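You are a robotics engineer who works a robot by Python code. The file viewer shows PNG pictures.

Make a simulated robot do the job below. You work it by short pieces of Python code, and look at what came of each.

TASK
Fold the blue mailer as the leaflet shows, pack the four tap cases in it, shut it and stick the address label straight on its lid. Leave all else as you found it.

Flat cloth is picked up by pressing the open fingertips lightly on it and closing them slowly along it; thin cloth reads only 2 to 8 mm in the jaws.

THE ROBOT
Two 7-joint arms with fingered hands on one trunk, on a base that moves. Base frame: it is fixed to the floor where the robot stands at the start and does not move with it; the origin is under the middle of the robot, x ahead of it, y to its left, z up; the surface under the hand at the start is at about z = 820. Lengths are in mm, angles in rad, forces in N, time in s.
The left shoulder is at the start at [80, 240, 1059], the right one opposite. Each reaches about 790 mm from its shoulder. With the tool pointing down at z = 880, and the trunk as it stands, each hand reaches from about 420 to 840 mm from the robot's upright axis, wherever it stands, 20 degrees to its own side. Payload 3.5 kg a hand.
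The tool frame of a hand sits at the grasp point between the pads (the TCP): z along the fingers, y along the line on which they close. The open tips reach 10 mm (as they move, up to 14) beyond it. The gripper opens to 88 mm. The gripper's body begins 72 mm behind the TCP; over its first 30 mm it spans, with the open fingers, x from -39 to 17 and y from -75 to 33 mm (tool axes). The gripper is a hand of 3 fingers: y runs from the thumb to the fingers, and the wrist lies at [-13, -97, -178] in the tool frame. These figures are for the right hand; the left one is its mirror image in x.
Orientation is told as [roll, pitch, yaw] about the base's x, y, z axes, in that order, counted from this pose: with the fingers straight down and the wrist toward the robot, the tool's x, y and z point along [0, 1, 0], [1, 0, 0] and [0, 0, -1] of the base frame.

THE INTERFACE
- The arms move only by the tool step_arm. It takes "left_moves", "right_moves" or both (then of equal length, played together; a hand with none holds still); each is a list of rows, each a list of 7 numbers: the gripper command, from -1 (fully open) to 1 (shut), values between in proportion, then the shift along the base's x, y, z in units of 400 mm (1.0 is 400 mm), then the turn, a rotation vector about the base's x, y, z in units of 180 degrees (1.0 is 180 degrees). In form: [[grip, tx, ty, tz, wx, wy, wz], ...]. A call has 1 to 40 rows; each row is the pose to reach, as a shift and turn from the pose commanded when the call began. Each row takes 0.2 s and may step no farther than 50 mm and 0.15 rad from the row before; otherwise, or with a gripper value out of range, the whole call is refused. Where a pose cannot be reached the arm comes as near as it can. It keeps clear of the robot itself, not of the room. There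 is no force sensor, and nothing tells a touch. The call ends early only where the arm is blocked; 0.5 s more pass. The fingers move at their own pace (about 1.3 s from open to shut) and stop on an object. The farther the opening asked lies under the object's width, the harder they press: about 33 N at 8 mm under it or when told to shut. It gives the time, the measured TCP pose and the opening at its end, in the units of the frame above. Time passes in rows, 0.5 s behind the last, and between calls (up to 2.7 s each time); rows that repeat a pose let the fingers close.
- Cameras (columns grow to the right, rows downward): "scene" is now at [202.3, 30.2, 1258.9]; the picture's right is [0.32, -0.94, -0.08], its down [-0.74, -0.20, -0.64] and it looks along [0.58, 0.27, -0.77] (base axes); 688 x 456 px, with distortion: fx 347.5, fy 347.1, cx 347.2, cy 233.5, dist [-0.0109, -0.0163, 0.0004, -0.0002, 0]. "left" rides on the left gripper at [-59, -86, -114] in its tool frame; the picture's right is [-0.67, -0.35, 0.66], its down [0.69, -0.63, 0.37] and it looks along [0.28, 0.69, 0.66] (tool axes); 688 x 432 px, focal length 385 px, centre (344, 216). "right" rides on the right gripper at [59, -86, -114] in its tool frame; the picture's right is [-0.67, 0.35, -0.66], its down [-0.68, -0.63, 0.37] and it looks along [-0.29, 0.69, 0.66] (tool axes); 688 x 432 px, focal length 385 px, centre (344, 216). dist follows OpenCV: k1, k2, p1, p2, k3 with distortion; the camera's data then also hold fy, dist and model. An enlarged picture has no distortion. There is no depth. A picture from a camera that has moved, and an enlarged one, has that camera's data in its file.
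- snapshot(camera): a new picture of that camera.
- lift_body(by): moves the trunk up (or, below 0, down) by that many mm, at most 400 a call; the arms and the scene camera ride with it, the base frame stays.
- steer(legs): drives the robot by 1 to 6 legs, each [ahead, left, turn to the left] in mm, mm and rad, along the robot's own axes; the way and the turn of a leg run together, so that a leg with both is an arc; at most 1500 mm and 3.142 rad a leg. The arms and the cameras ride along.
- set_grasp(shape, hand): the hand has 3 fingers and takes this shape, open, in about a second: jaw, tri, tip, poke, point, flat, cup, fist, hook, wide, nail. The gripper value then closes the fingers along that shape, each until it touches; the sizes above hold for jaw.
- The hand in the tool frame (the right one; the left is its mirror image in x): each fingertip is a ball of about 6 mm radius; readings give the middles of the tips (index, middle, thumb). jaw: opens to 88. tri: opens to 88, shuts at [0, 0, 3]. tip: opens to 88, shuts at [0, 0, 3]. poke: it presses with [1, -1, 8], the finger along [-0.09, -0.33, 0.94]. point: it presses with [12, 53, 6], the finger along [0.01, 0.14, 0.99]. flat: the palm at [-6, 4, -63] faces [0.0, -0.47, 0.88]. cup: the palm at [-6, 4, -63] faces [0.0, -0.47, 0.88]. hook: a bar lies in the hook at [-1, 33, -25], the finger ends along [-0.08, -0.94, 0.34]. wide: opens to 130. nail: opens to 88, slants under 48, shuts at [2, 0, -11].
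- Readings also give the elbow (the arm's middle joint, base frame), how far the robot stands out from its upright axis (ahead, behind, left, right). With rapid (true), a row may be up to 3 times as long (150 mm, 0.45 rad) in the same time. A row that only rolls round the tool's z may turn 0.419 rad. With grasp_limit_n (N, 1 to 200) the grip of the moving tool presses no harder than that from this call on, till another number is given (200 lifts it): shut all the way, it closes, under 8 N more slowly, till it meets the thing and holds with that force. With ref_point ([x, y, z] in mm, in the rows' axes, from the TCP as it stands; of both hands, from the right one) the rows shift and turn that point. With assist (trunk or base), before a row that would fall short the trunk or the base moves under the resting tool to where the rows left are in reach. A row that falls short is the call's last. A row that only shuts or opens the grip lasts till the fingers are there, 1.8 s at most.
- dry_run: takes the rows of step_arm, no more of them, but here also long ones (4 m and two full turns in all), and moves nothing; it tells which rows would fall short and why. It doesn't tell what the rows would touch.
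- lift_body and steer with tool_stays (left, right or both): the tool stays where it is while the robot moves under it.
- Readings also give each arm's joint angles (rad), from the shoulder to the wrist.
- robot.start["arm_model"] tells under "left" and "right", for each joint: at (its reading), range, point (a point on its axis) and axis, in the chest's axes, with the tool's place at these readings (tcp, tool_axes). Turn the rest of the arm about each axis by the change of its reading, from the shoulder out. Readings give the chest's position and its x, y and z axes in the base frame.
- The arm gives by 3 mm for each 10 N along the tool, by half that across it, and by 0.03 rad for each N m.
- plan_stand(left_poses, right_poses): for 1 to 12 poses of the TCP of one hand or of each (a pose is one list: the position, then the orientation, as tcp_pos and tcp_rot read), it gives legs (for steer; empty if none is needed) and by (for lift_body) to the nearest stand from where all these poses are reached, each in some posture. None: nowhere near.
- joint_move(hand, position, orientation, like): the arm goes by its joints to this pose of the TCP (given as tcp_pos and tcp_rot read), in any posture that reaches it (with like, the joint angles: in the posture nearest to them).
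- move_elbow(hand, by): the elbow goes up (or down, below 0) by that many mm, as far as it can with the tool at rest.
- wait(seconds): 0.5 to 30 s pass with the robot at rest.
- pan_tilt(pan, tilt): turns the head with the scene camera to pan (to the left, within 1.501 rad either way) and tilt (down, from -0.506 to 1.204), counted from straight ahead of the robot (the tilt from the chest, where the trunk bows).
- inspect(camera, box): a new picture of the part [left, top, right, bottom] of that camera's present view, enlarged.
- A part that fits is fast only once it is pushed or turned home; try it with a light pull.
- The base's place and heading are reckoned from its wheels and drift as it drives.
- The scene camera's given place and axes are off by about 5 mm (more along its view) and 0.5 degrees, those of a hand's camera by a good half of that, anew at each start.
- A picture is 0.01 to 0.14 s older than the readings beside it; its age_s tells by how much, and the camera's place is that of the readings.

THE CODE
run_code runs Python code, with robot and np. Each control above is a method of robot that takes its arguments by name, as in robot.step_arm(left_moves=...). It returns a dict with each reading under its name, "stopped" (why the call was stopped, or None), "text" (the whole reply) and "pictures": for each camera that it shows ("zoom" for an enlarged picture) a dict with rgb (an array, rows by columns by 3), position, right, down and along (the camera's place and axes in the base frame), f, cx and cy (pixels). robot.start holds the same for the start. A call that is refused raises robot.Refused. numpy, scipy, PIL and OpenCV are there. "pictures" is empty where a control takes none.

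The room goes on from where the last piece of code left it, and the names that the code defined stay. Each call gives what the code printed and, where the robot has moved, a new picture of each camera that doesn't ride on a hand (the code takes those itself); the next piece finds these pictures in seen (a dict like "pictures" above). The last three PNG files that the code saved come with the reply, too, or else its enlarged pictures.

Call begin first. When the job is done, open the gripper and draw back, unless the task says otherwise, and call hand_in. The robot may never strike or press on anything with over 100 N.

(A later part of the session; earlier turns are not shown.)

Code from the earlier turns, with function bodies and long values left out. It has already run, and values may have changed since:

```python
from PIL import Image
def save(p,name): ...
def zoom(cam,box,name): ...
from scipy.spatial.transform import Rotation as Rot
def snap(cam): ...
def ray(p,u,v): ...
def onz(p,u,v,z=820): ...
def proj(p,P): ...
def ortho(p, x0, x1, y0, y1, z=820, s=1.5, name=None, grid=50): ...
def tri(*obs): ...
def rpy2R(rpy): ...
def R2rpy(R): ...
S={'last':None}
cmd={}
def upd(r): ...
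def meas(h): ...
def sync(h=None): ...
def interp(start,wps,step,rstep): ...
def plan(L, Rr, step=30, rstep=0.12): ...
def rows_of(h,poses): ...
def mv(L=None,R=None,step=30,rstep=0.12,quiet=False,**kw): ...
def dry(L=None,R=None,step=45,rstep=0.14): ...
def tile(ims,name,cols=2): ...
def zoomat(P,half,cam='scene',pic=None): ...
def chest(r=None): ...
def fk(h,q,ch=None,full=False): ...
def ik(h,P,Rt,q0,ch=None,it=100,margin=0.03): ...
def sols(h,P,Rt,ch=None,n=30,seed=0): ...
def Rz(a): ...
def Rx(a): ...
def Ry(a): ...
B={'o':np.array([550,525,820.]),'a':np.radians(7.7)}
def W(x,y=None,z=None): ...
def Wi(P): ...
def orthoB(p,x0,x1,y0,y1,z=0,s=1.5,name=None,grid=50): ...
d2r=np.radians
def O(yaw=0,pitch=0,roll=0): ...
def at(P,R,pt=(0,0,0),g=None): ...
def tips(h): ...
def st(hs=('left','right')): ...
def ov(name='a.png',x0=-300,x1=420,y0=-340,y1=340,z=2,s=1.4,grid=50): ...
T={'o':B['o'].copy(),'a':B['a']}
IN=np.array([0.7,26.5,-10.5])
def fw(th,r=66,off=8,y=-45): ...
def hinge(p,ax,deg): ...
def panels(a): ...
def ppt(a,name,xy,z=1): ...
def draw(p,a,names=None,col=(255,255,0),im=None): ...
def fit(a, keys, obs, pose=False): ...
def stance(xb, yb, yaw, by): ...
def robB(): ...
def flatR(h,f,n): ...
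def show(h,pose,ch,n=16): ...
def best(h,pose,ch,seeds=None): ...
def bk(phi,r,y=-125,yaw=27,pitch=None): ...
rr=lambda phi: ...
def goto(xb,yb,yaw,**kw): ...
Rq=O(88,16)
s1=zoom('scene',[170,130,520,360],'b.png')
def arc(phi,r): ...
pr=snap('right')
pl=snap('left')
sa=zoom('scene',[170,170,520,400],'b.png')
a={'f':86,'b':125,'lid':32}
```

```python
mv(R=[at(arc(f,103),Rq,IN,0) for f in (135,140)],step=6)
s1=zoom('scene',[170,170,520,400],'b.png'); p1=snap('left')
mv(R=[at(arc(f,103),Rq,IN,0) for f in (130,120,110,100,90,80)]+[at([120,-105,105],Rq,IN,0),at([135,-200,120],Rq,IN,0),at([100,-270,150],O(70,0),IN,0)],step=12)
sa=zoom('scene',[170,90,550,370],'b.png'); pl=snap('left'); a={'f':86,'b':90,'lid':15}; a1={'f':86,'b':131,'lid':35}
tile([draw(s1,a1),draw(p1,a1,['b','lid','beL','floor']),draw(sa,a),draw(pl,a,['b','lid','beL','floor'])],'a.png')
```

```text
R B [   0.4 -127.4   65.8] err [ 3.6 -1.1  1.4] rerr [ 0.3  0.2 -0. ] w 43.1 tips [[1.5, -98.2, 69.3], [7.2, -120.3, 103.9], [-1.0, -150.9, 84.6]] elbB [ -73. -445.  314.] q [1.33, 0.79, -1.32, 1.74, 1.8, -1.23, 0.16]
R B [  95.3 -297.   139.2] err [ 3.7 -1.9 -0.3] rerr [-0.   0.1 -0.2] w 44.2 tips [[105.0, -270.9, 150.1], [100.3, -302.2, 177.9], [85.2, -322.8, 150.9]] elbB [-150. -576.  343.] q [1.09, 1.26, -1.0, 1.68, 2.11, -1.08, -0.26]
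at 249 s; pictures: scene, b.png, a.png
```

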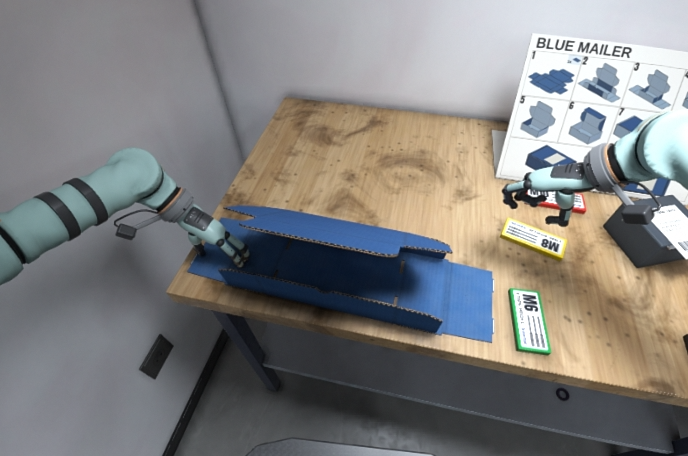

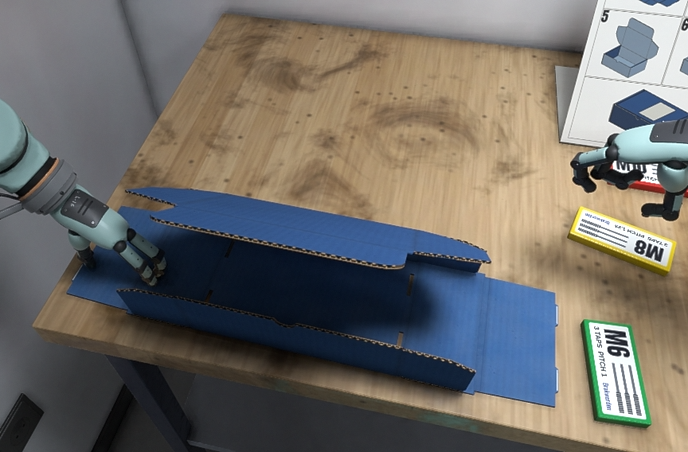

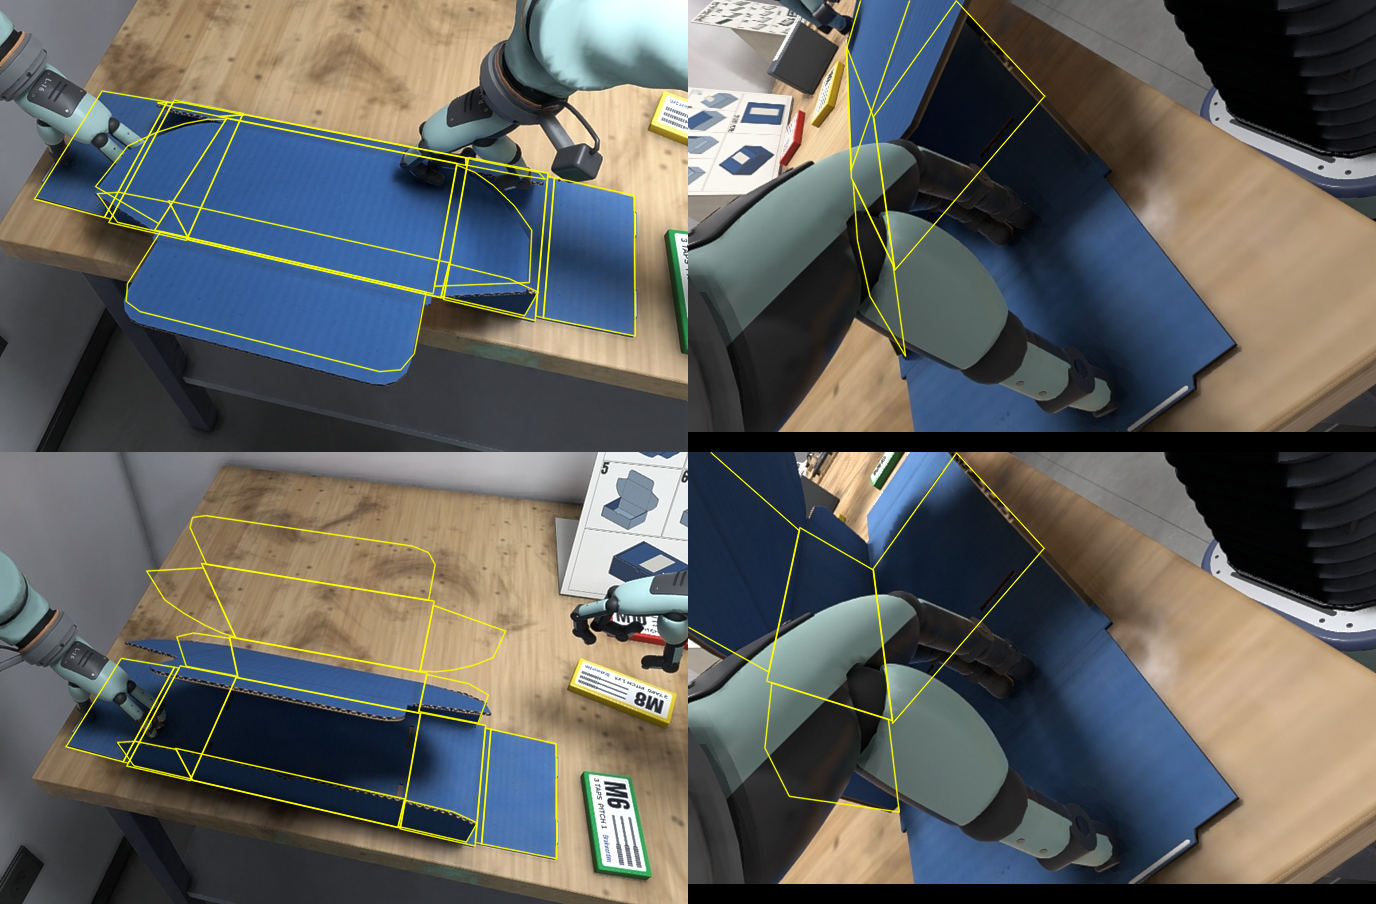

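```python
A={'f':86,'b':97,'lid':36}
fit(A,['b','lid'],[(sa,'lid',(300,-108.5),(407,254)),(sa,'wL',(270,176),(125,191)),(sa,'wR',(270,-176),(490,261)),(sa,'lid',(300,108.5),(173,206)),(pl,'b',(153,-116.5),(122,60))])
pr=snap('right')
tile([draw(sa,A),draw(pr,A)],'a.png')
```

```text
['b', 'lid'] [103.2  32.4] res [ 6.9 -1.  -1.5  1.   1.7  1.7  1.1  0.7  0.7  2. ]
at 249 s; pictures: a.png
```

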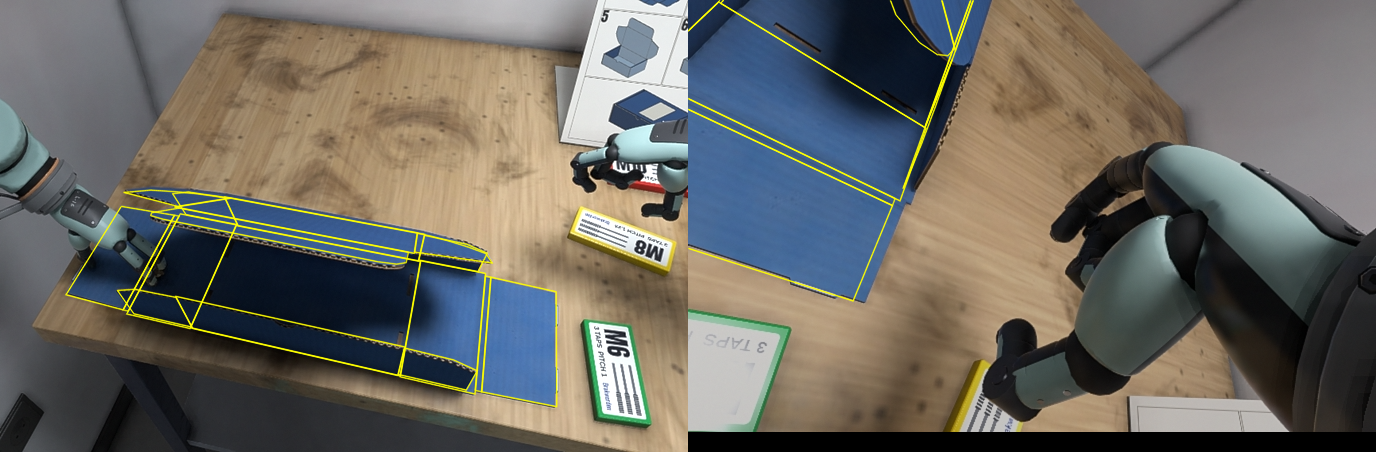

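```python
mv(R=at([60,-330,140],O(90,-13)),quiet=True)
upd(robot.set_grasp(shape='flat',hand='right')); cmd['right'][2]=-1
mv(R=(None,None,-1)); 
FLAT=np.array([[10.2,82.3,-20.6],[-8.8,88.1,-15.7]])
def earpose(h,end,phi,R,rad=50,z=30,xh=None,g=-1):
    # end=+1 back, -1 front; fingertips just touch the ear at angle phi
    s=1 if h=='left' else -1; t=d2r(phi); xh=xh if xh is not None else end*75
    u=np.array([-end*np.sin(t),s*np.cos(t),0]); n=np.array([-end*np.cos(t),-s*np.sin(t),0])
    tp=(FLAT*[-s,1,1])@R.T@Rz(B['a'])
    k=np.argmax(tp@n); c=np.array([xh,s*116.5,0])
    P=-tp.mean(0)+c+u*rad; P=P+n*(-7.5-(P+tp[k]-c)@n); P[2]=z-tp[:,2].mean()
    return (W(P),R,g)
Re=O(90,-13)
wp=[earpose('right',1,f,Re,rad=r,xh=73) for f,r in ((-20,55),(0,52),(20,50),(40,50),(60,50),(80,48),(100,46),(115,45),(128,45))]
for w in wp: print(Wi(w[0]+FLAT@w[1].T).round(0).tolist())
p0=(wp[0][0]+W(0,-50,0)-W(0,0,0),Re,-1)
mv(R=[p0,wp[0]],step=15)
pr=snap('right'); save(pr,'a.png')
```

```text
R B [  62.6 -331.   138.1] err [ 2.6 -1.  -1.9] rerr [ 0.1 -0.  -0.3] w 80.6 tips [[52.7, -256.6, 176.1], [71.8, -248.4, 175.0], [28.1, -293.5, 187.7]] elbB [-180. -598.  321.] q [0.87, 1.31, -0.81, 1.58, 2.61, -1.26, -0.89]
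[[99.0, -166.0, 32.0], [118.0, -159.0, 28.0]]
[[81.0, -172.0, 32.0], [100.0, -165.0, 28.0]]
[[61.0, -172.0, 32.0], [80.0, -165.0, 28.0]]
[[41.0, -166.0, 32.0], [60.0, -160.0, 28.0]]
[[25.0, -153.0, 32.0], [44.0, -146.0, 28.0]]
[[18.0, -137.0, 32.0], [37.0, -130.0, 28.0]]
[[16.0, -124.0, 32.0], [35.0, -117.0, 28.0]]
[[17.0, -114.0, 32.0], [36.0, -107.0, 28.0]]
[[18.0, -105.0, 32.0], [37.0, -98.0, 28.0]]
R B [ 112.6 -242.    -8.9] err [ 3.6 -0.9 -2. ] rerr [-0.1  0.1 -0.3] w 80.6 tips [[102.8, -167.4, 29.0], [121.8, -159.3, 27.9], [79.3, -205.0, 41.1]] elbB [-126. -493.  222.] q [0.9, 0.82, -0.92, 1.1, 2.39, -1.17, -1.09]
at 255 s; pictures: scene, a.png
```

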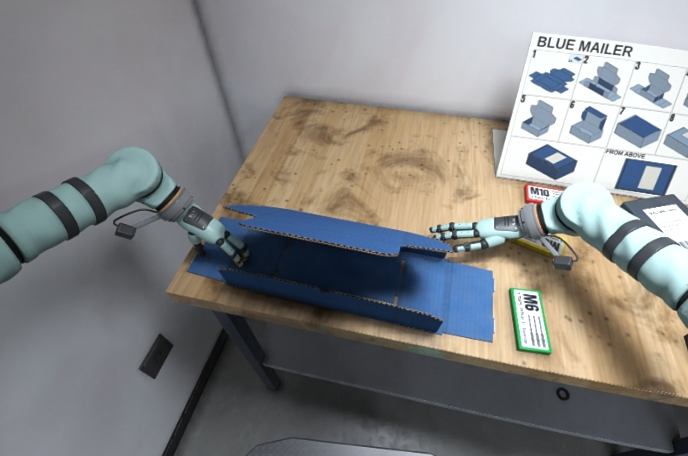

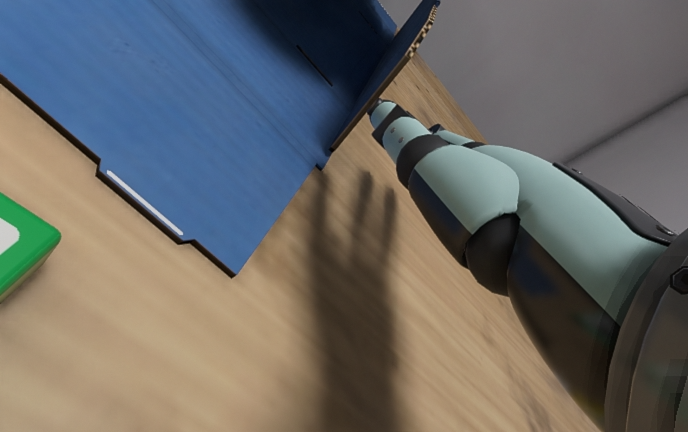

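```python
mv(R=wp[1:5],step=8); p1=snap('right')
mv(R=wp[5:],step=8); p2=snap('right'); l2=snap('left')
mv(R=[wp[6],wp[4],(wp[4][0]+W(-10,-40,10)-W(0,0,0),Re,-1)],step=12); p3=snap('right'); l3=snap('left')
a={'f':86,'b':95,'lid':35}
tile([p1['rgb'],p2['rgb'],draw(l2,dict(a,beR=128),['b','beR']),draw(p3,dict(a,beR=90),['b','beR','sR'])],'a.png')
```

```text
R B [  38.  -231.1   -7.8] err [ 2.9 -2.6 -0.9] rerr [ 0.2  0.1 -0.4] w 0.2 tips [[28.1, -157.5, 28.5], [47.3, -148.6, 29.4], [4.8, -194.3, 42.4]] elbB [-161. -544.  227.] q [0.78, 0.98, -0.96, 1.52, 2.24, -0.93, -0.97]
R B [  31.1 -181.5   -7.9] err [ 2.8 -1.2 -1. ] rerr [ 0.  -0.1  0.4] w 0.2 tips [[21.0, -108.1, 29.7], [37.0, -97.4, 28.5], [-2.6, -144.9, 42.0]] elbB [-146. -521.  223.] q [0.83, 0.9, -1.02, 1.55, 2.11, -0.86, -0.85]
R B [  28.1 -268.7    2.3] err [ 3.  -0.2 -0.8] rerr [-0.1 -0.1  0.1] w 0.2 tips [[19.2, -197.2, 35.8], [37.4, -185.3, 38.9], [-5.5, -231.9, 52.2]] elbB [-180. -567.  243.] q [0.71, 1.08, -0.91, 1.59, 2.31, -0.97, -1.02]
at 263 s; pictures: scene, a.png
```

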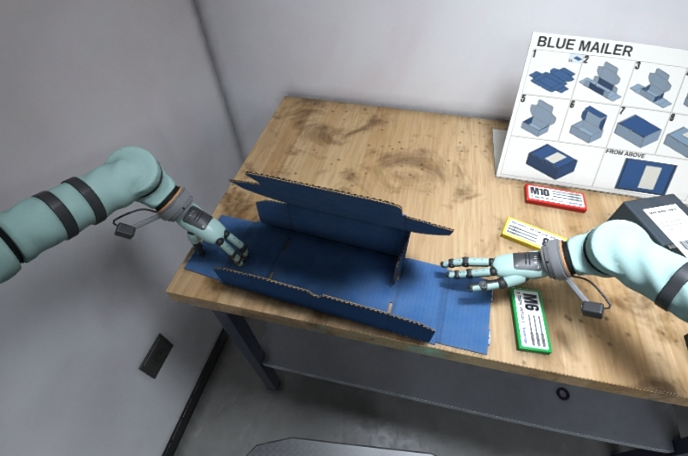

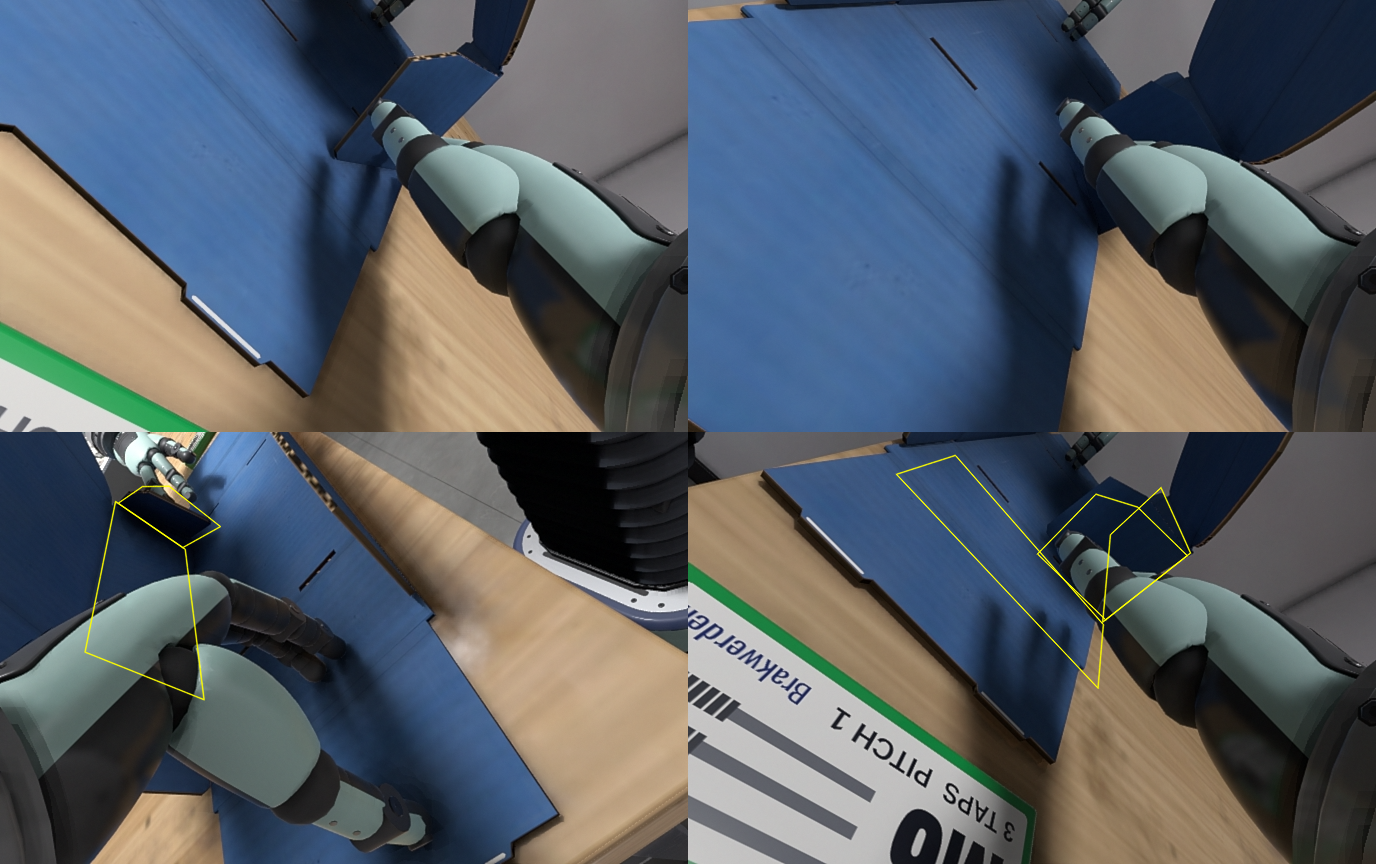

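```python
sa=zoom('scene',[175,150,515,375],'b.png'); z2=zoom('scene',[350,215,500,360],'c.png'); st()
```

```text
L B [-27.3 227.6   9.5] err [ 2.8 -1.8  5.5] rerr [-0.5 -0.3 -0.1] w 71.0 tips [[-32.0, 185.9, 5.8], [-17.8, 189.0, 7.3], [-26.0, 270.4, 7.5]] elbB [-291.  362.  261.] q [0.85, 1.06, -0.9, 1.32, 2.4, -1.48, -1.11]
R B [  28.1 -268.7    2.3] err [ 3.  -0.2 -0.8] rerr [-0.1 -0.1  0.1] w 0.2 tips [[19.2, -197.2, 35.8], [37.4, -185.3, 38.9], [-5.5, -231.9, 52.2]] elbB [-180. -567.  243.] q [0.71, 1.08, -0.91, 1.59, 2.31, -0.97, -1.02]
at 263 s; pictures: b.png, c.png
```

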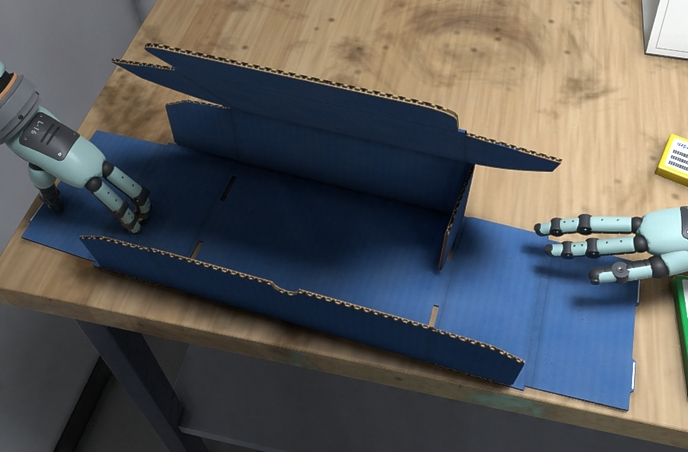

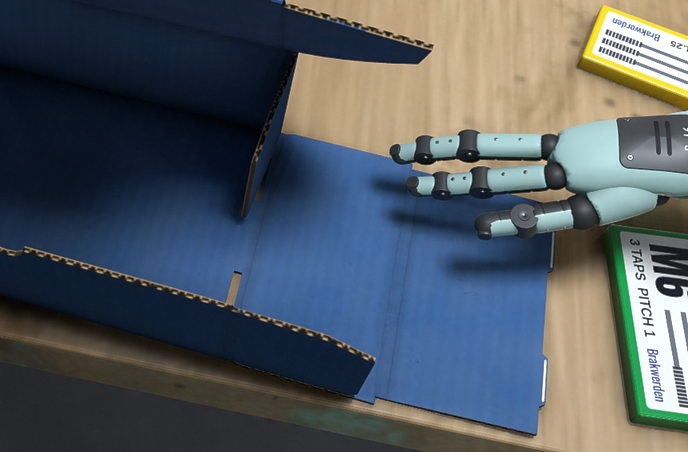

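```python
A={'f':86,'b':92,'lid':32,'beR':95}
fit(A,['f','b','lid','beR'],[(sa,'iR',(-70.5,-278.5),(627,410)),(sa,'iL',(-70.5,278.5),(22,237)),(sa,'iL',(70.5,278.5),(97,131)),(sa,'beR',(79,-187.5),(441,268)),(sa,'beR',(150.5,-116.5),(473,165)),
 (sa,'wR',(270,-176),(561,161)),(sa,'wL',(270,176),(112,60)),(sa,'beL',(135,187.5),(166,104)),(sa,'feR',(-135,-187.5),(524,361)),(sa,'feL',(-135,187.5),(80,237))],pose=True)
def WT(P): return (np.array(P,float)-T['o'])@Rz(T['a'])
print('in table frame',WT(B['o']),np.degrees(B['a']-T['a']),robB())
tile([draw(sa,A),draw(z2,A)],'a.png')
```

```text
['f', 'b', 'lid', 'beR'] [84.6 87.1 35.6 96.3 -9.1  5.7 -3.1] res [ 1.2  0.1 -1.3 -0.4 -0.3 -2.  -0.8  2.3  1.6 -1.8  0.2 -0.4 -1.1  0.2
 -0.6 -0.7  1.   0.4 -0.3 -0.4]
in table frame [-133.6    1.1    0. ] -4.1416599671567615 [-436.2 -159.9   11.9]
at 263 s; pictures: a.png
```

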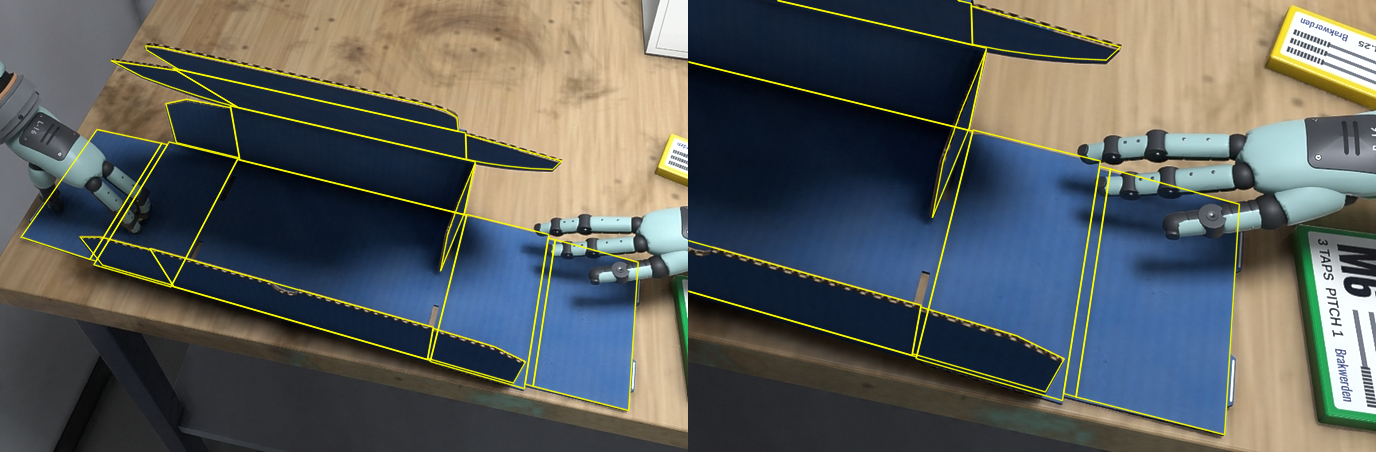

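```python
FM=FLAT.mean(0); Rg=O(90,-30)
mv(R=[at([33,-200,98],Rg,FM),at([33,-101,95],Rg,FM)],step=15,quiet=True)
for z in (86,82,78,74):
    mv(R=at([33,-101,z],Rg,FM),step=5)
pl=snap('left'); save(zoomat(W(30,-110,70),110,'left',pl),'a.png')
```

```text
R B [  36.5 -166.6   26.5] err [ 2.8 -0.9 -1.2] rerr [-0.   0.   0.1] w 0.2 tips [[27.6, -108.0, 79.4], [45.9, -97.5, 85.9], [3.0, -146.0, 85.1]] elbB [-141. -544.  189.] q [0.64, 0.87, -0.81, 1.62, 2.31, -0.79, -1.09]
R B [  36.  -166.3   22.9] err [ 2.3 -0.5 -0.8] rerr [0.1 0.  0.2] w 0.2 tips [[26.5, -106.7, 78.2], [45.4, -97.4, 82.5], [2.5, -145.9, 81.5]] elbB [-143. -543.  189.] q [0.64, 0.86, -0.81, 1.6, 2.31, -0.8, -1.1]
R B [  37.3 -166.4   18.2] err [ 3.6 -0.7 -1.5] rerr [-0.1  0.1  0.2] w 80.6 tips [[27.4, -106.3, 75.9], [46.8, -97.2, 77.5], [3.9, -145.8, 76.8]] elbB [-144. -545.  187.] q [0.63, 0.86, -0.81, 1.6, 2.31, -0.8, -1.11]
R B [  36.7 -166.    16. ] err [ 3.  -0.3  0.3] rerr [0.  0.  0.2] w 0.0 tips [[26.6, -106.4, 76.2], [46.0, -97.0, 75.5], [3.2, -145.5, 74.6]] elbB [-146. -541.  183.] q [0.62, 0.85, -0.81, 1.58, 2.31, -0.8, -1.12]
at 268 s; pictures: scene, a.png
```

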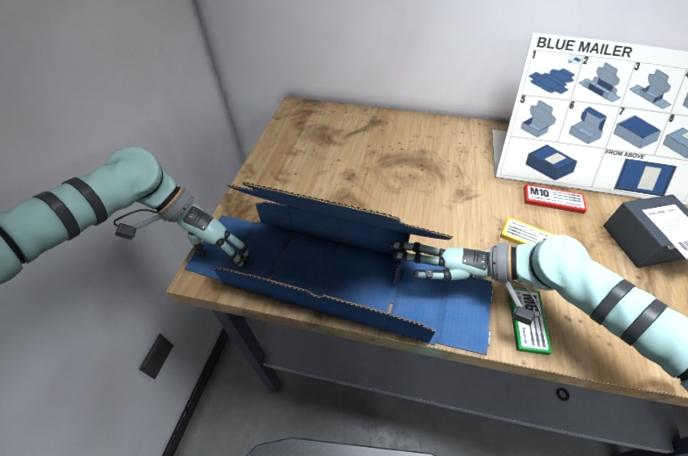

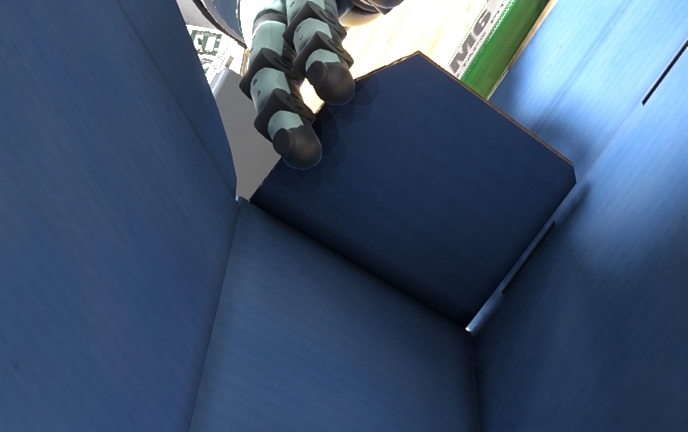

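```python
mv(R=at([33,-99,71],Rg,FM),step=5)
TJ=np.array([0,-50,1.5])
def lidpt(ab,r,off=8,y=-25):
    t=d2r(ab); return [77+r*np.cos(t)-off*np.sin(t),y,78+r*np.sin(t)+off*np.cos(t)]
Rl=O(-20,-5)
p=meas('left'); 
wl=[(p[0]+[0,0,60],None,None),at([-60,240,200],O(-80),g=-1),at([-30,170,330],O(-50)),at([-70,-10,300],Rl,TJ),at(lidpt(133,190),Rl,TJ)]
dry(L=wl)
```

```text
R B [  36.1 -163.1   12.1] err [ 2.4  0.6 -0.6] rerr [ 0.3 -0.1  0.2] w 0.0 tips [[24.2, -104.2, 72.3], [43.5, -93.4, 73.4], [2.3, -143.0, 70.7]] elbB [-142. -542.  181.] q [0.62, 0.83, -0.8, 1.58, 2.31, -0.81, -1.13]
every row is in reach
left fingertips at the last pose, as now bent (base frame): [[447.0, 449.0, 1038.0], [448.0, 464.0, 1040.0], [367.0, 478.0, 1033.0]]
at 269 s; pictures: scene
```

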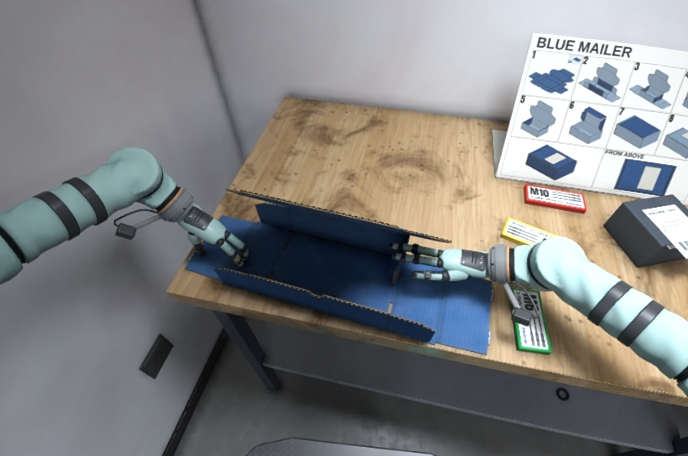

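```python
mv(R=at([33,-99,68],Rg,FM),step=5); mv(R=at([33,-99,65],Rg,FM),step=5)
wl=[(p[0]+[0,0,60],None,None),at([-60,250,200],O(-80),g=-1),at([-30,170,340],O(-50)),at([-90,-10,310],Rl,TJ),at(lidpt(138,195),Rl,TJ)]
mv(L=wl,step=25)
pl=snap('left'); pr=snap('right'); tile([pl['rgb'],pr['rgb']],'a.png')
```

```text
R B [  35.1 -163.1   10.8] err [1.4 0.6 1.1] rerr [ 0.6 -0.2  0.5] w 80.6 tips [[24.5, -104.1, 70.8], [43.7, -95.2, 72.3], [1.1, -143.4, 69.4]] elbB [-146. -539.  176.] q [0.62, 0.83, -0.8, 1.57, 2.32, -0.81, -1.15]
R B [  35.7 -164.    10.4] err [ 2.  -0.3  3.7] rerr [ 0.9 -0.5  0.3] w 0.2 tips [[24.6, -105.4, 71.3], [43.5, -95.5, 73.2], [1.5, -144.6, 68.9]] elbB [-151. -539.  174.] q [0.61, 0.82, -0.79, 1.56, 2.33, -0.82, -1.16]
L B [-25.1 -43.5 208.4] err [ 1.4 -1.5  0. ] rerr [-0.2  0.1 -0.1] w 83.7 tips [[20.3, -65.8, 211.0], [25.0, -51.9, 209.0], [-71.4, -26.1, 203.2]] elbB [-200.  281.  393.] q [1.54, 0.95, -1.27, 2.24, 1.34, -1.41, 1.62]
at 278 s; pictures: scene, a.png
```

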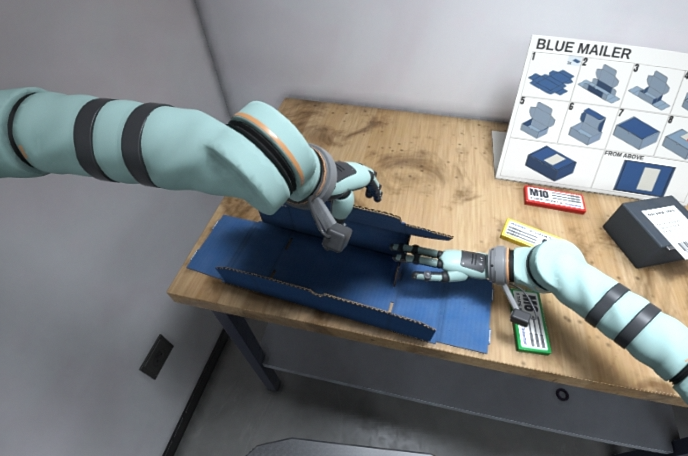

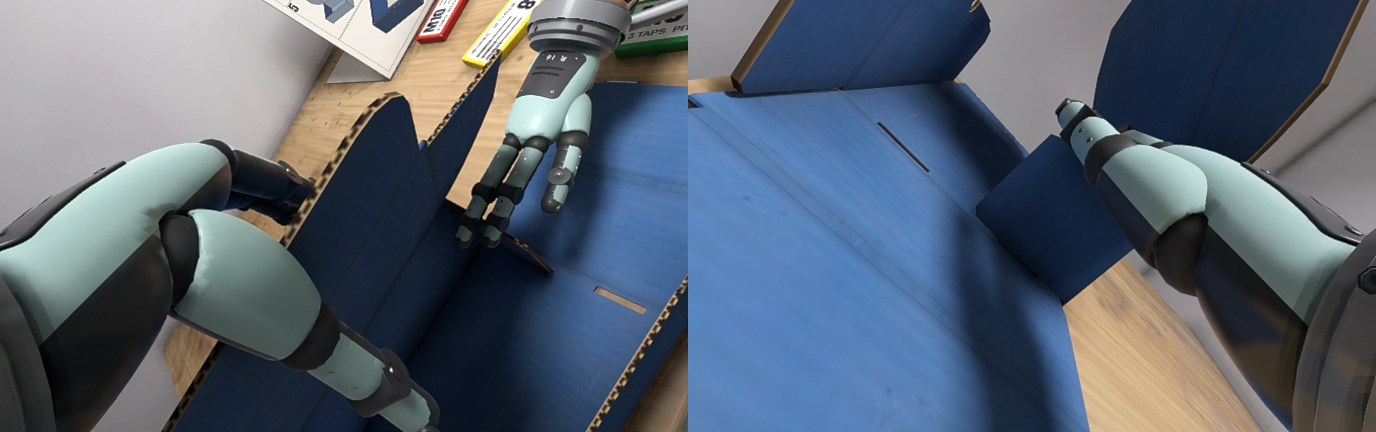

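```python
mv(L=[at(lidpt(a_,r_),Rl,TJ) for a_,r_ in ((128,193),(118,190),(108,188),(98,186),(88,185))],step=14); p1=snap('left'); st(['right'])
mv(L=[at(lidpt(a_,r_),O(-20,pt),TJ) for a_,r_,pt in ((78,185,-8),(68,185,-12),(60,185,-15),(52,185,-18))],step=14); p2=snap('left'); r2=snap('right'); s2=snap('scene'); st(['right'])
mv(L=[at(lidpt(a_,r_),O(-20,pt),TJ) for a_,r_,pt in ((62,185,-15),(75,185,-10),(90,185,-5),(102,190,-5))],step=18); p3=snap('left')
tile([p1['rgb'],r2['rgb'],draw(s2,{'f':85,'b':90,'lid':-38,'beR':96}),p3['rgb']],'a.png')
```

```text
L B [125.2 -44.6 268.2] err [ 3.1 -2.6 -0.8] rerr [-0.2  0.2 -0.2] w 83.7 tips [[170.6, -67.1, 270.7], [175.3, -53.1, 268.7], [74.5, -26.7, 265.7]] elbB [-158.  228.  409.] q [1.65, 0.74, -1.19, 1.57, 1.57, -1.28, 1.08]
R B [  37.9 -164.    10.2] err [ 4.2 -0.3  3.5] rerr [ 1.1 -0.2  0.3] w 80.6 tips [[27.6, -104.7, 70.0], [46.8, -96.9, 70.0], [4.1, -144.7, 69.0]] elbB [-148. -536.  176.] q [0.61, 0.82, -0.79, 1.56, 2.33, -0.82, -1.16]
L B [231.5 -42.7 246.2] err [ 2.6 -1.6  0.6] rerr [ 0.2  0.5 -0.2] w 84.6 tips [[275.2, -64.6, 259.6], [280.3, -50.8, 257.6], [181.2, -24.4, 231.3]] elbB [-140.  184.  360.] q [1.56, 0.54, -1.13, 1.15, 1.31, -0.92, 0.76]
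R B [  36.9 -164.5   10.9] err [ 3.2 -0.8  4.2] rerr [ 1.3 -0.2  0.3] w 0.0 tips [[25.7, -106.1, 70.1], [45.6, -95.9, 70.7], [3.0, -145.5, 69.8]] elbB [-148. -536.  176.] q [0.61, 0.82, -0.79, 1.56, 2.33, -0.82, -1.16]
L B [ 78.7 -44.1 267.7] err [ 2.4 -2.1 -0.3] rerr [-0.2 -0.3 -0.2] w 83.5 tips [[124.2, -66.5, 270.6], [128.8, -52.6, 268.6], [31.9, -27.4, 262.6]] elbB [-175.  251.  416.] q [1.66, 0.84, -1.2, 1.8, 1.55, -1.32, 1.24]
at 286 s; pictures: scene, a.png
```

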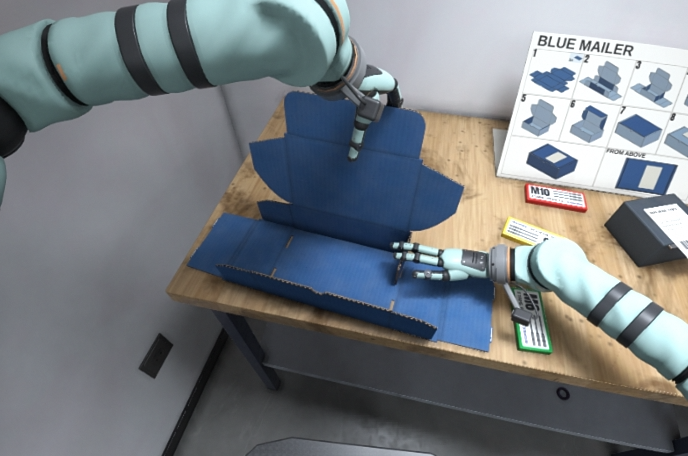

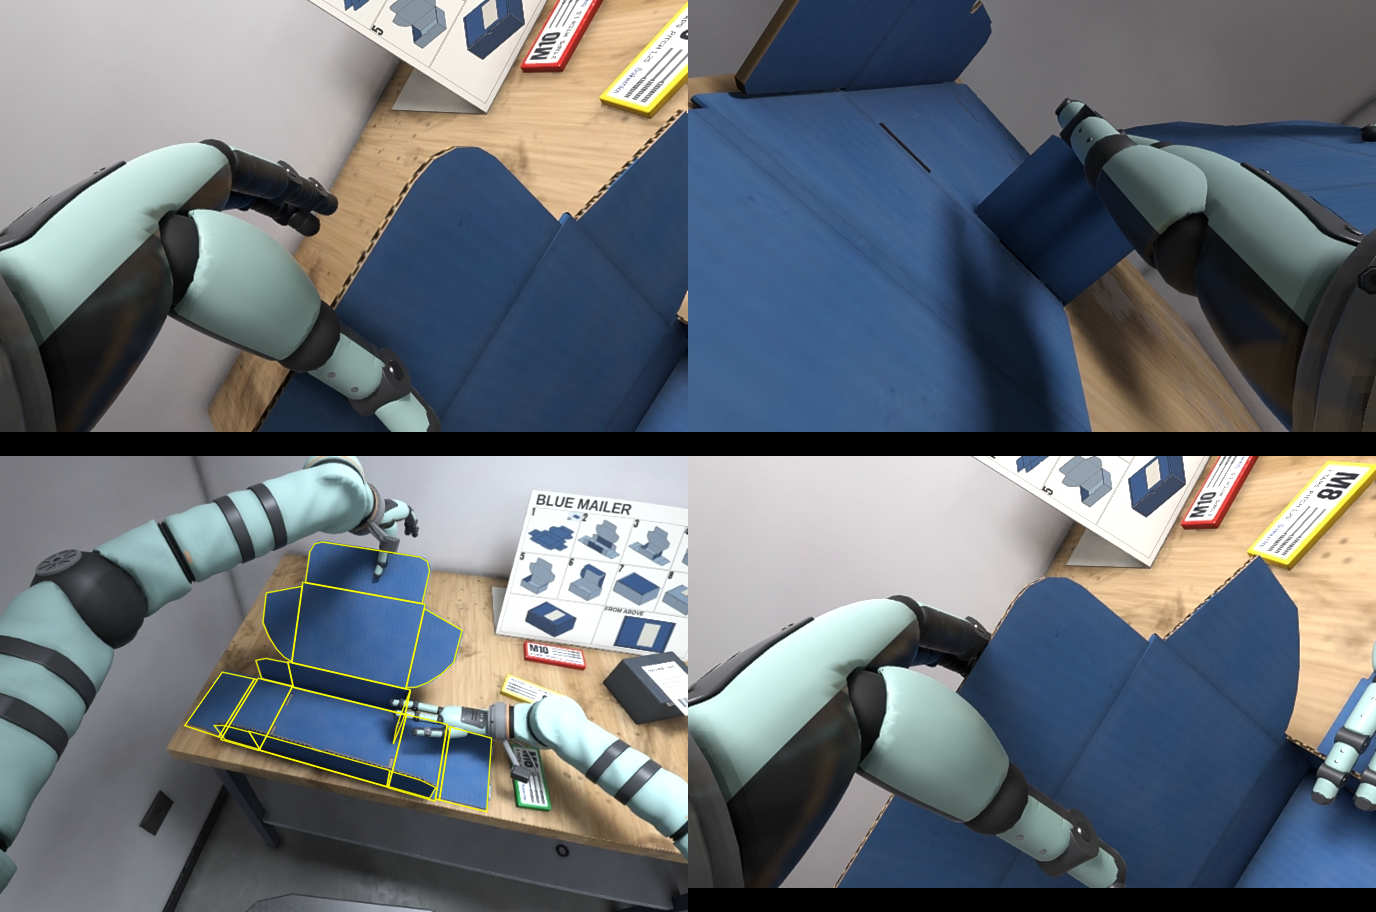

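```python
mv(L=[at([20,-25,330],O(-20,-5),TJ),at([-70,20,340],O(-40),TJ),at([-40,50,260],O(-80),g=-0.8),at([5,45,120],O(-85)),at([15,40,25],O(-85))],step=25,quiet=True)
mv(L=at([15,40,4],O(-85)),step=7)
mv(R=[at([33,-101,92],Rg,FM),at([20,-220,110],O(90,-20),FM),at([-40,-260,120],O(80,-13),FM)],step=15,quiet=True)
sa=zoom('scene',[175,85,515,375],'b.png'); pr=snap('right')
A={'f':85,'b':88,'lid':-5,'beR':95}
tile([draw(sa,A),draw(pr,A)],'a.png')
```

```text
L B [17.4 38.5  8.8] err [ 2.4 -1.5  4.8] rerr [-1.  -0.3  0.1] w 76.8 tips [[16.7, -7.6, 6.5], [31.0, -5.4, 8.5], [12.7, 85.1, 6.0]] elbB [-230.  269.  218.] q [0.95, 0.72, -0.93, 1.42, 2.04, -1.33, -0.7]
at 297 s; pictures: scene, b.png, a.png
```

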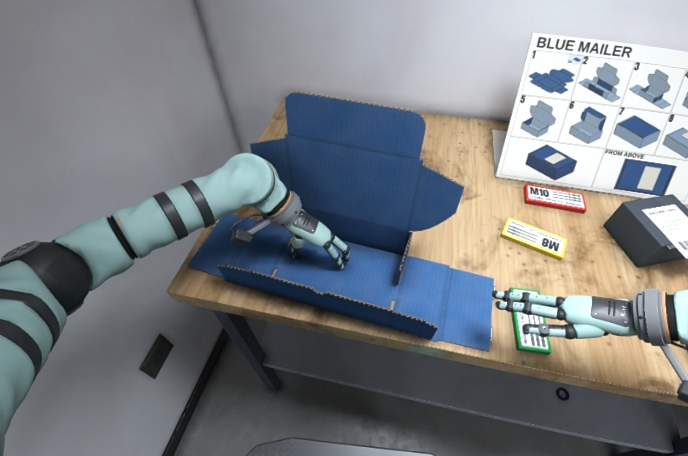

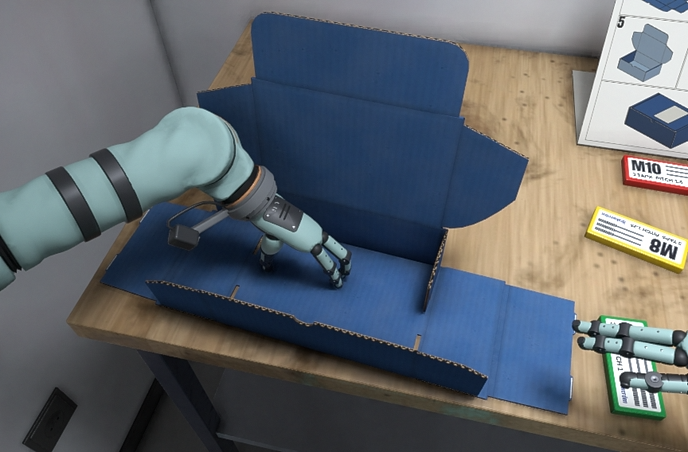

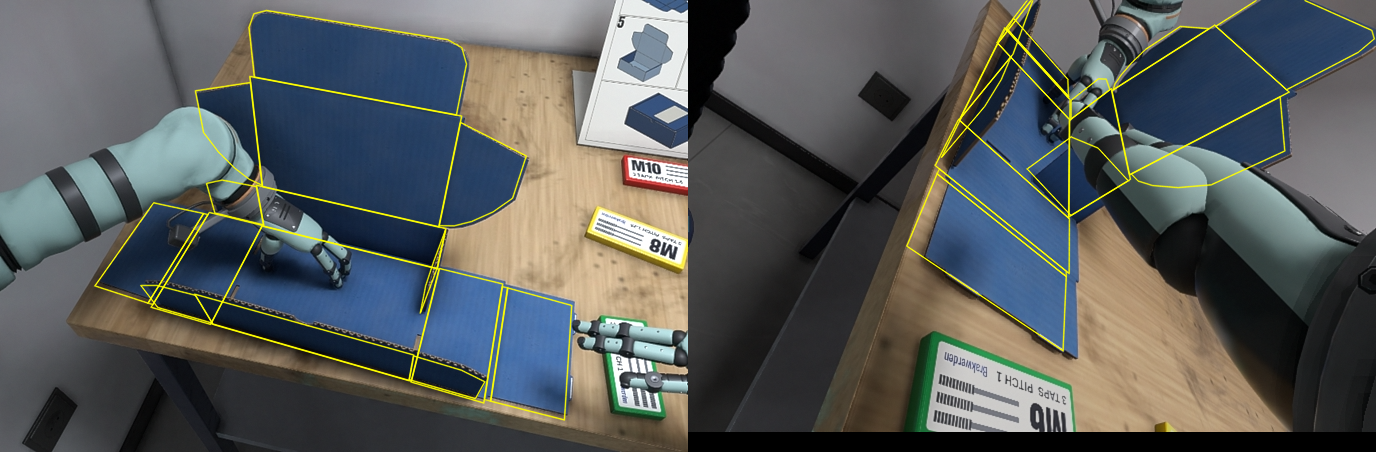

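```python
fit(A,['f','b','lid','beR'],[(sa,'iR',(-70.5,-278.5),(567,414)),(sa,'iR',(70.5,-278.5),(575,301)),(sa,'iL',(-70.5,278.5),(100,284)),(sa,'beR',(79,-187.5),(423,311)),(sa,'beR',(150.5,-116.5),(445,230)),
 (sa,'lid',(300,-108.5),(464,118)),(sa,'lid',(300,108.5),(253,77)),(sa,'feR',(-135,-187.5),(487,376)),(sa,'feL',(-135,187.5),(146,283))],pose=True)
Rw=O(55,-13); MID=FLAT[1]
def fwp(th,r=60,off=8,y=-85):
    t=d2r(th); return at([-76-r*np.cos(t)-off*np.sin(t),y,1+r*np.sin(t)-off*np.cos(t)],Rw,MID)
mv(R=[at([-130,-200,110],Rw,MID),at([-115,-85,70],Rw,MID)],step=25,quiet=True)
mv(R=[fwp(t) for t in (85,95,105,115,125,134)],step=10); p1=snap('right'); s1=zoom('scene',[175,180,515,405],'b.png')
mv(R=[fwp(t) for t in (120,105,90)]+[at([-115,-85,65],Rw,MID),at([-120,-190,60],O(80,-13),MID)],step=15,quiet=True)
sa=zoom('scene',[175,180,515,405],'b.png')
tile([draw(s1,dict(A,f=134),['f','feL','feR','iR','iL']),draw(sa,dict(A,f=90),['f','feL','feR','iR','iL'])],'a.png')
```

```text
['f', 'b', 'lid', 'beR'] [ 84.5  93.3 -10.5  95.1   5.9  -3.    0.2] res [ 0.5  0.2 -1.  -0.2 -0.9 -1.3 -0.2  0.6  2.3  0.6 -0.1 -1.4 -1.7  0.2
  1.5  0.6 -0.7 -0.9]
R B [ -46.2 -298.5   56.9] err [  48.3 -151.1   42.3] rerr [-0.2  0.2 12.4] w 80.9 tips [[-27.3, -226.3, 94.7], [-6.0, -226.4, 88.7], [-62.8, -251.5, 106.7]] elbB [-279. -642.  215.] q [0.05, 1.12, -0.27, 2.25, 1.53, -0.91, -0.12]
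at 305 s; pictures: scene, b.png, a.png
```

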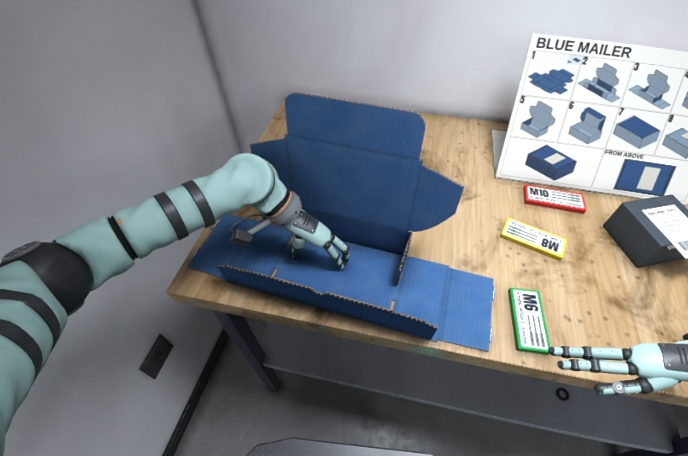

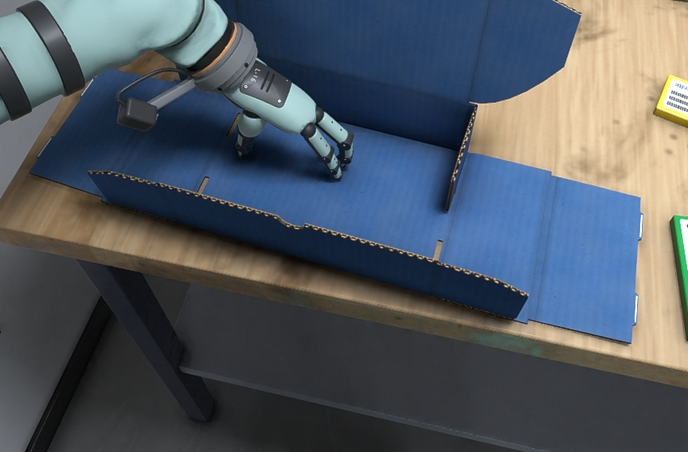

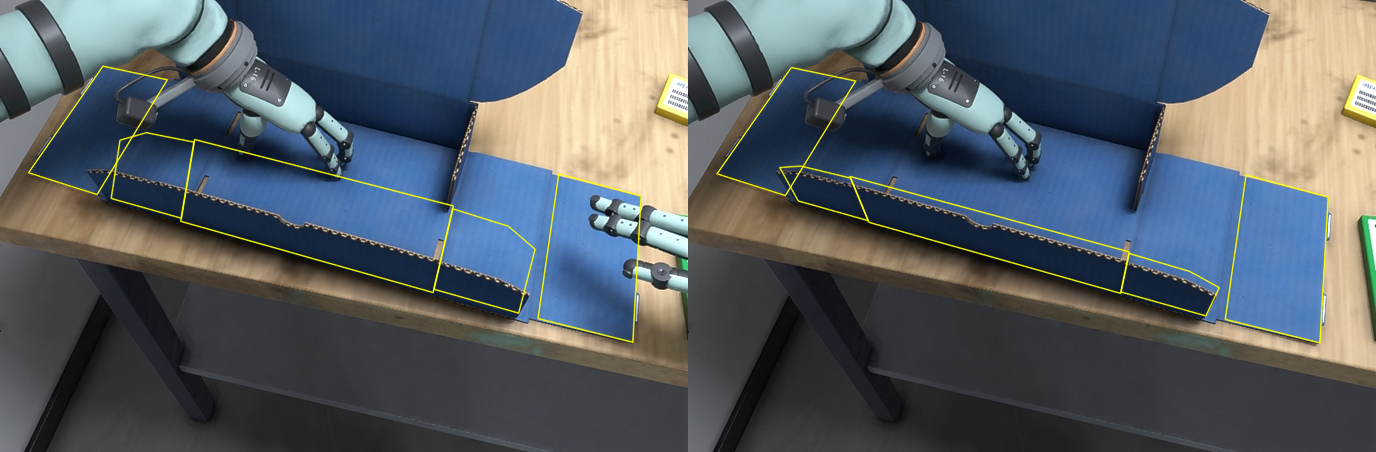

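```python
class Short(Exception): pass
def mv(L=None,R=None,step=30,rstep=0.12,quiet=False,tol=12,**kw):
    if isinstance(L,tuple): L=[L]
    if isinstance(R,tuple): R=[R]
    out=plan(L,R,step,rstep); hs=list(out); n=len(out[hs[0]])
    for i in range(0,n,40):
        a={h+'_moves':rows_of(h,out[h][i:i+40]) for h in hs}
        r=upd(robot.step_arm(**a,**kw))
        for h in hs: cmd[h]=list(out[h][i:i+40][-1])
        odd=[l for l in r['text'].split('\n') if any(w in l for w in('reach','short','block','stopp','itself','backed'))]
        bad=any(np.linalg.norm(meas(h)[0]-cmd[h][0])>tol or np.linalg.norm(Rot.from_matrix(meas(h)[1]@cmd[h][1].T).as_rotvec())>0.08 for h in hs)
        if r['stopped'] or odd or bad:
            st(hs); print('ODD',odd)
            if r['stopped'] or odd:
                for h in hs: sync(h)
            raise Short()
    if not quiet: st(hs)
    return True
print(S['last']['text']); sync('right'); st()
ch=chest()
for P,R in (([-115,-85,70],O(55,-13)),([-115,-85,70],O(75,-5)),([-100,-165,30],O(90,-13)),([-100,-165,30],O(90,0))):
    print(best('right',at(P,R,MID),ch,seeds=[S['last']['right_joint angles'],[1.1,1.2,-1.0,2.1,1.5,-0.9,0.2]]))
```

```text
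clock: 305.0
left_tcp_pos: [431.2, 549.0, 831.3]
left_tcp_rot: [0.003, -0.02, -1.42]
left_width: 77.2
left_shape: jaw
left_fingertips: [[-4.8, 45.8, 3.1], [9.5, 46.5, 2.5], [-0.5, -45.8, 2.6]]
left_joint angles: [0.951, 0.716, -0.93, 1.403, 2.044, -1.33, -0.712]
left_elbow: [165.9, 761.0, 1044.5]
right_tcp_pos: [355.3, 81.9, 887.7]
right_tcp_rot: [-0.003, -0.227, 1.677]
right_width: 80.9
right_shape: flat
right_fingertips: [[10.4, 80.4, -20.6], [-9.3, 87.0, -13.0], [33.5, 47.1, -40.4]]
right_joint angles: [-0.304, 1.304, 0.08, 2.039, 2.436, -1.255, -1.028]
right_elbow: [139.4, -189.5, 1105.6]
right joints allow a turn about the tool's z of: [0.873, -3.316]
trunk travel left (down, up): [-255.0, 200.0]
robot x, y, heading: [-9.6, 322.3, 0.274]
stands out: [570.0, 255.0, 453.0, 601.0]
chest position: [-7.6, 320.1, 1179.3]
chest axes: [[0.9584, 0.2651, -0.1055], [-0.2665, 0.9638, 0.0004], [0.1018, 0.0278, 0.9944]]
head pan, tilt: [0.098, 0.801]
L B [12.8 40.3  9.6] err [ 3.6 -2.6  5.6] rerr [-1.1 -0.3 -0.1] w 77.2 tips [[11.8, -5.7, 7.4], [26.1, -5.3, 8.1], [8.5, 85.9, 6.1]] elbB [-237.  270.  223.] q [0.95, 0.72, -0.93, 1.4, 2.04, -1.33, -0.71]
R B [ -94.9 -420.5   66. ] err [0. 0. 0.] rerr [0. 0. 0.] w 80.9 tips [[-108.1, -347.2, 104.1], [-88.7, -338.3, 98.3], [-129.8, -384.9, 115.9]] elbB [-329. -676.  284.] q [-0.3, 1.3, 0.08, 2.04, 2.44, -1.25, -1.03]
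(np.float64(0.04150954265750828), array([-0.5, -0.3, -0.4,  2.5,  0.6, -1.6, -0.4]), array([-511.6, -294. ,  109.5]))
(np.float64(0.07702586859671978), array([ 0.3,  0.7, -0.7,  2.4,  1.1, -1.5,  0.5]), array([-235.9, -539. ,  120.9]))
(np.float64(0.3631316025588158), array([ 0.2,  1. , -0.6,  2.2,  1.7, -0.9, -0.5]), array([-253.3, -618.6,  189.1]))
(np.float64(0.25251775904120777), array([ 0.4,  1.1, -0.7,  2.3,  1.5, -1.1, -0.1]), array([-210.3, -612.9,  213.5]))
at 305 s; pictures: none, as the robot has not moved
```

```python
mv(L=at([-10,60,130],O(-85)),R=at([-60,-330,140],O(85,-13),MID),quiet=True)
print(robB()); goto(-480,-150,3)
upd(robot.pan_tilt(pan=0.2,tilt=0.8))
mv(L=at([-10,40,130],O(-85)),quiet=True)
sa=zoom('scene',[175,85,515,375],'b.png'); Image.fromarray(draw(sa,A)).save('a.png')
ch=chest()
for P,R in (([-115,-85,70],O(65,-8)),([-100,-165,30],O(90,-13))):
    print(best('right',at(P,R,MID),ch,seeds=[S['last']['right_joint angles'],[1.1,1.2,-1.0,2.1,1.5,-0.9,0.2]]))
```

```text
[-442.5 -155.7   11.8]
rob [-487.2 -149.9    2.7] None
(np.float64(0.20091949269985188), array([ 0.5,  0.7, -0.9,  2.3,  1. , -1.3,  0.6]), array([-273.6, -542.3,  137.8]))
(np.float64(0.590531241752269), array([ 0.5,  0.9, -0.8,  1.9,  1.8, -1. , -0.6]), array([-285.4, -595.7,  178.5]))
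at 311 s; pictures: scene, b.png, a.png
```

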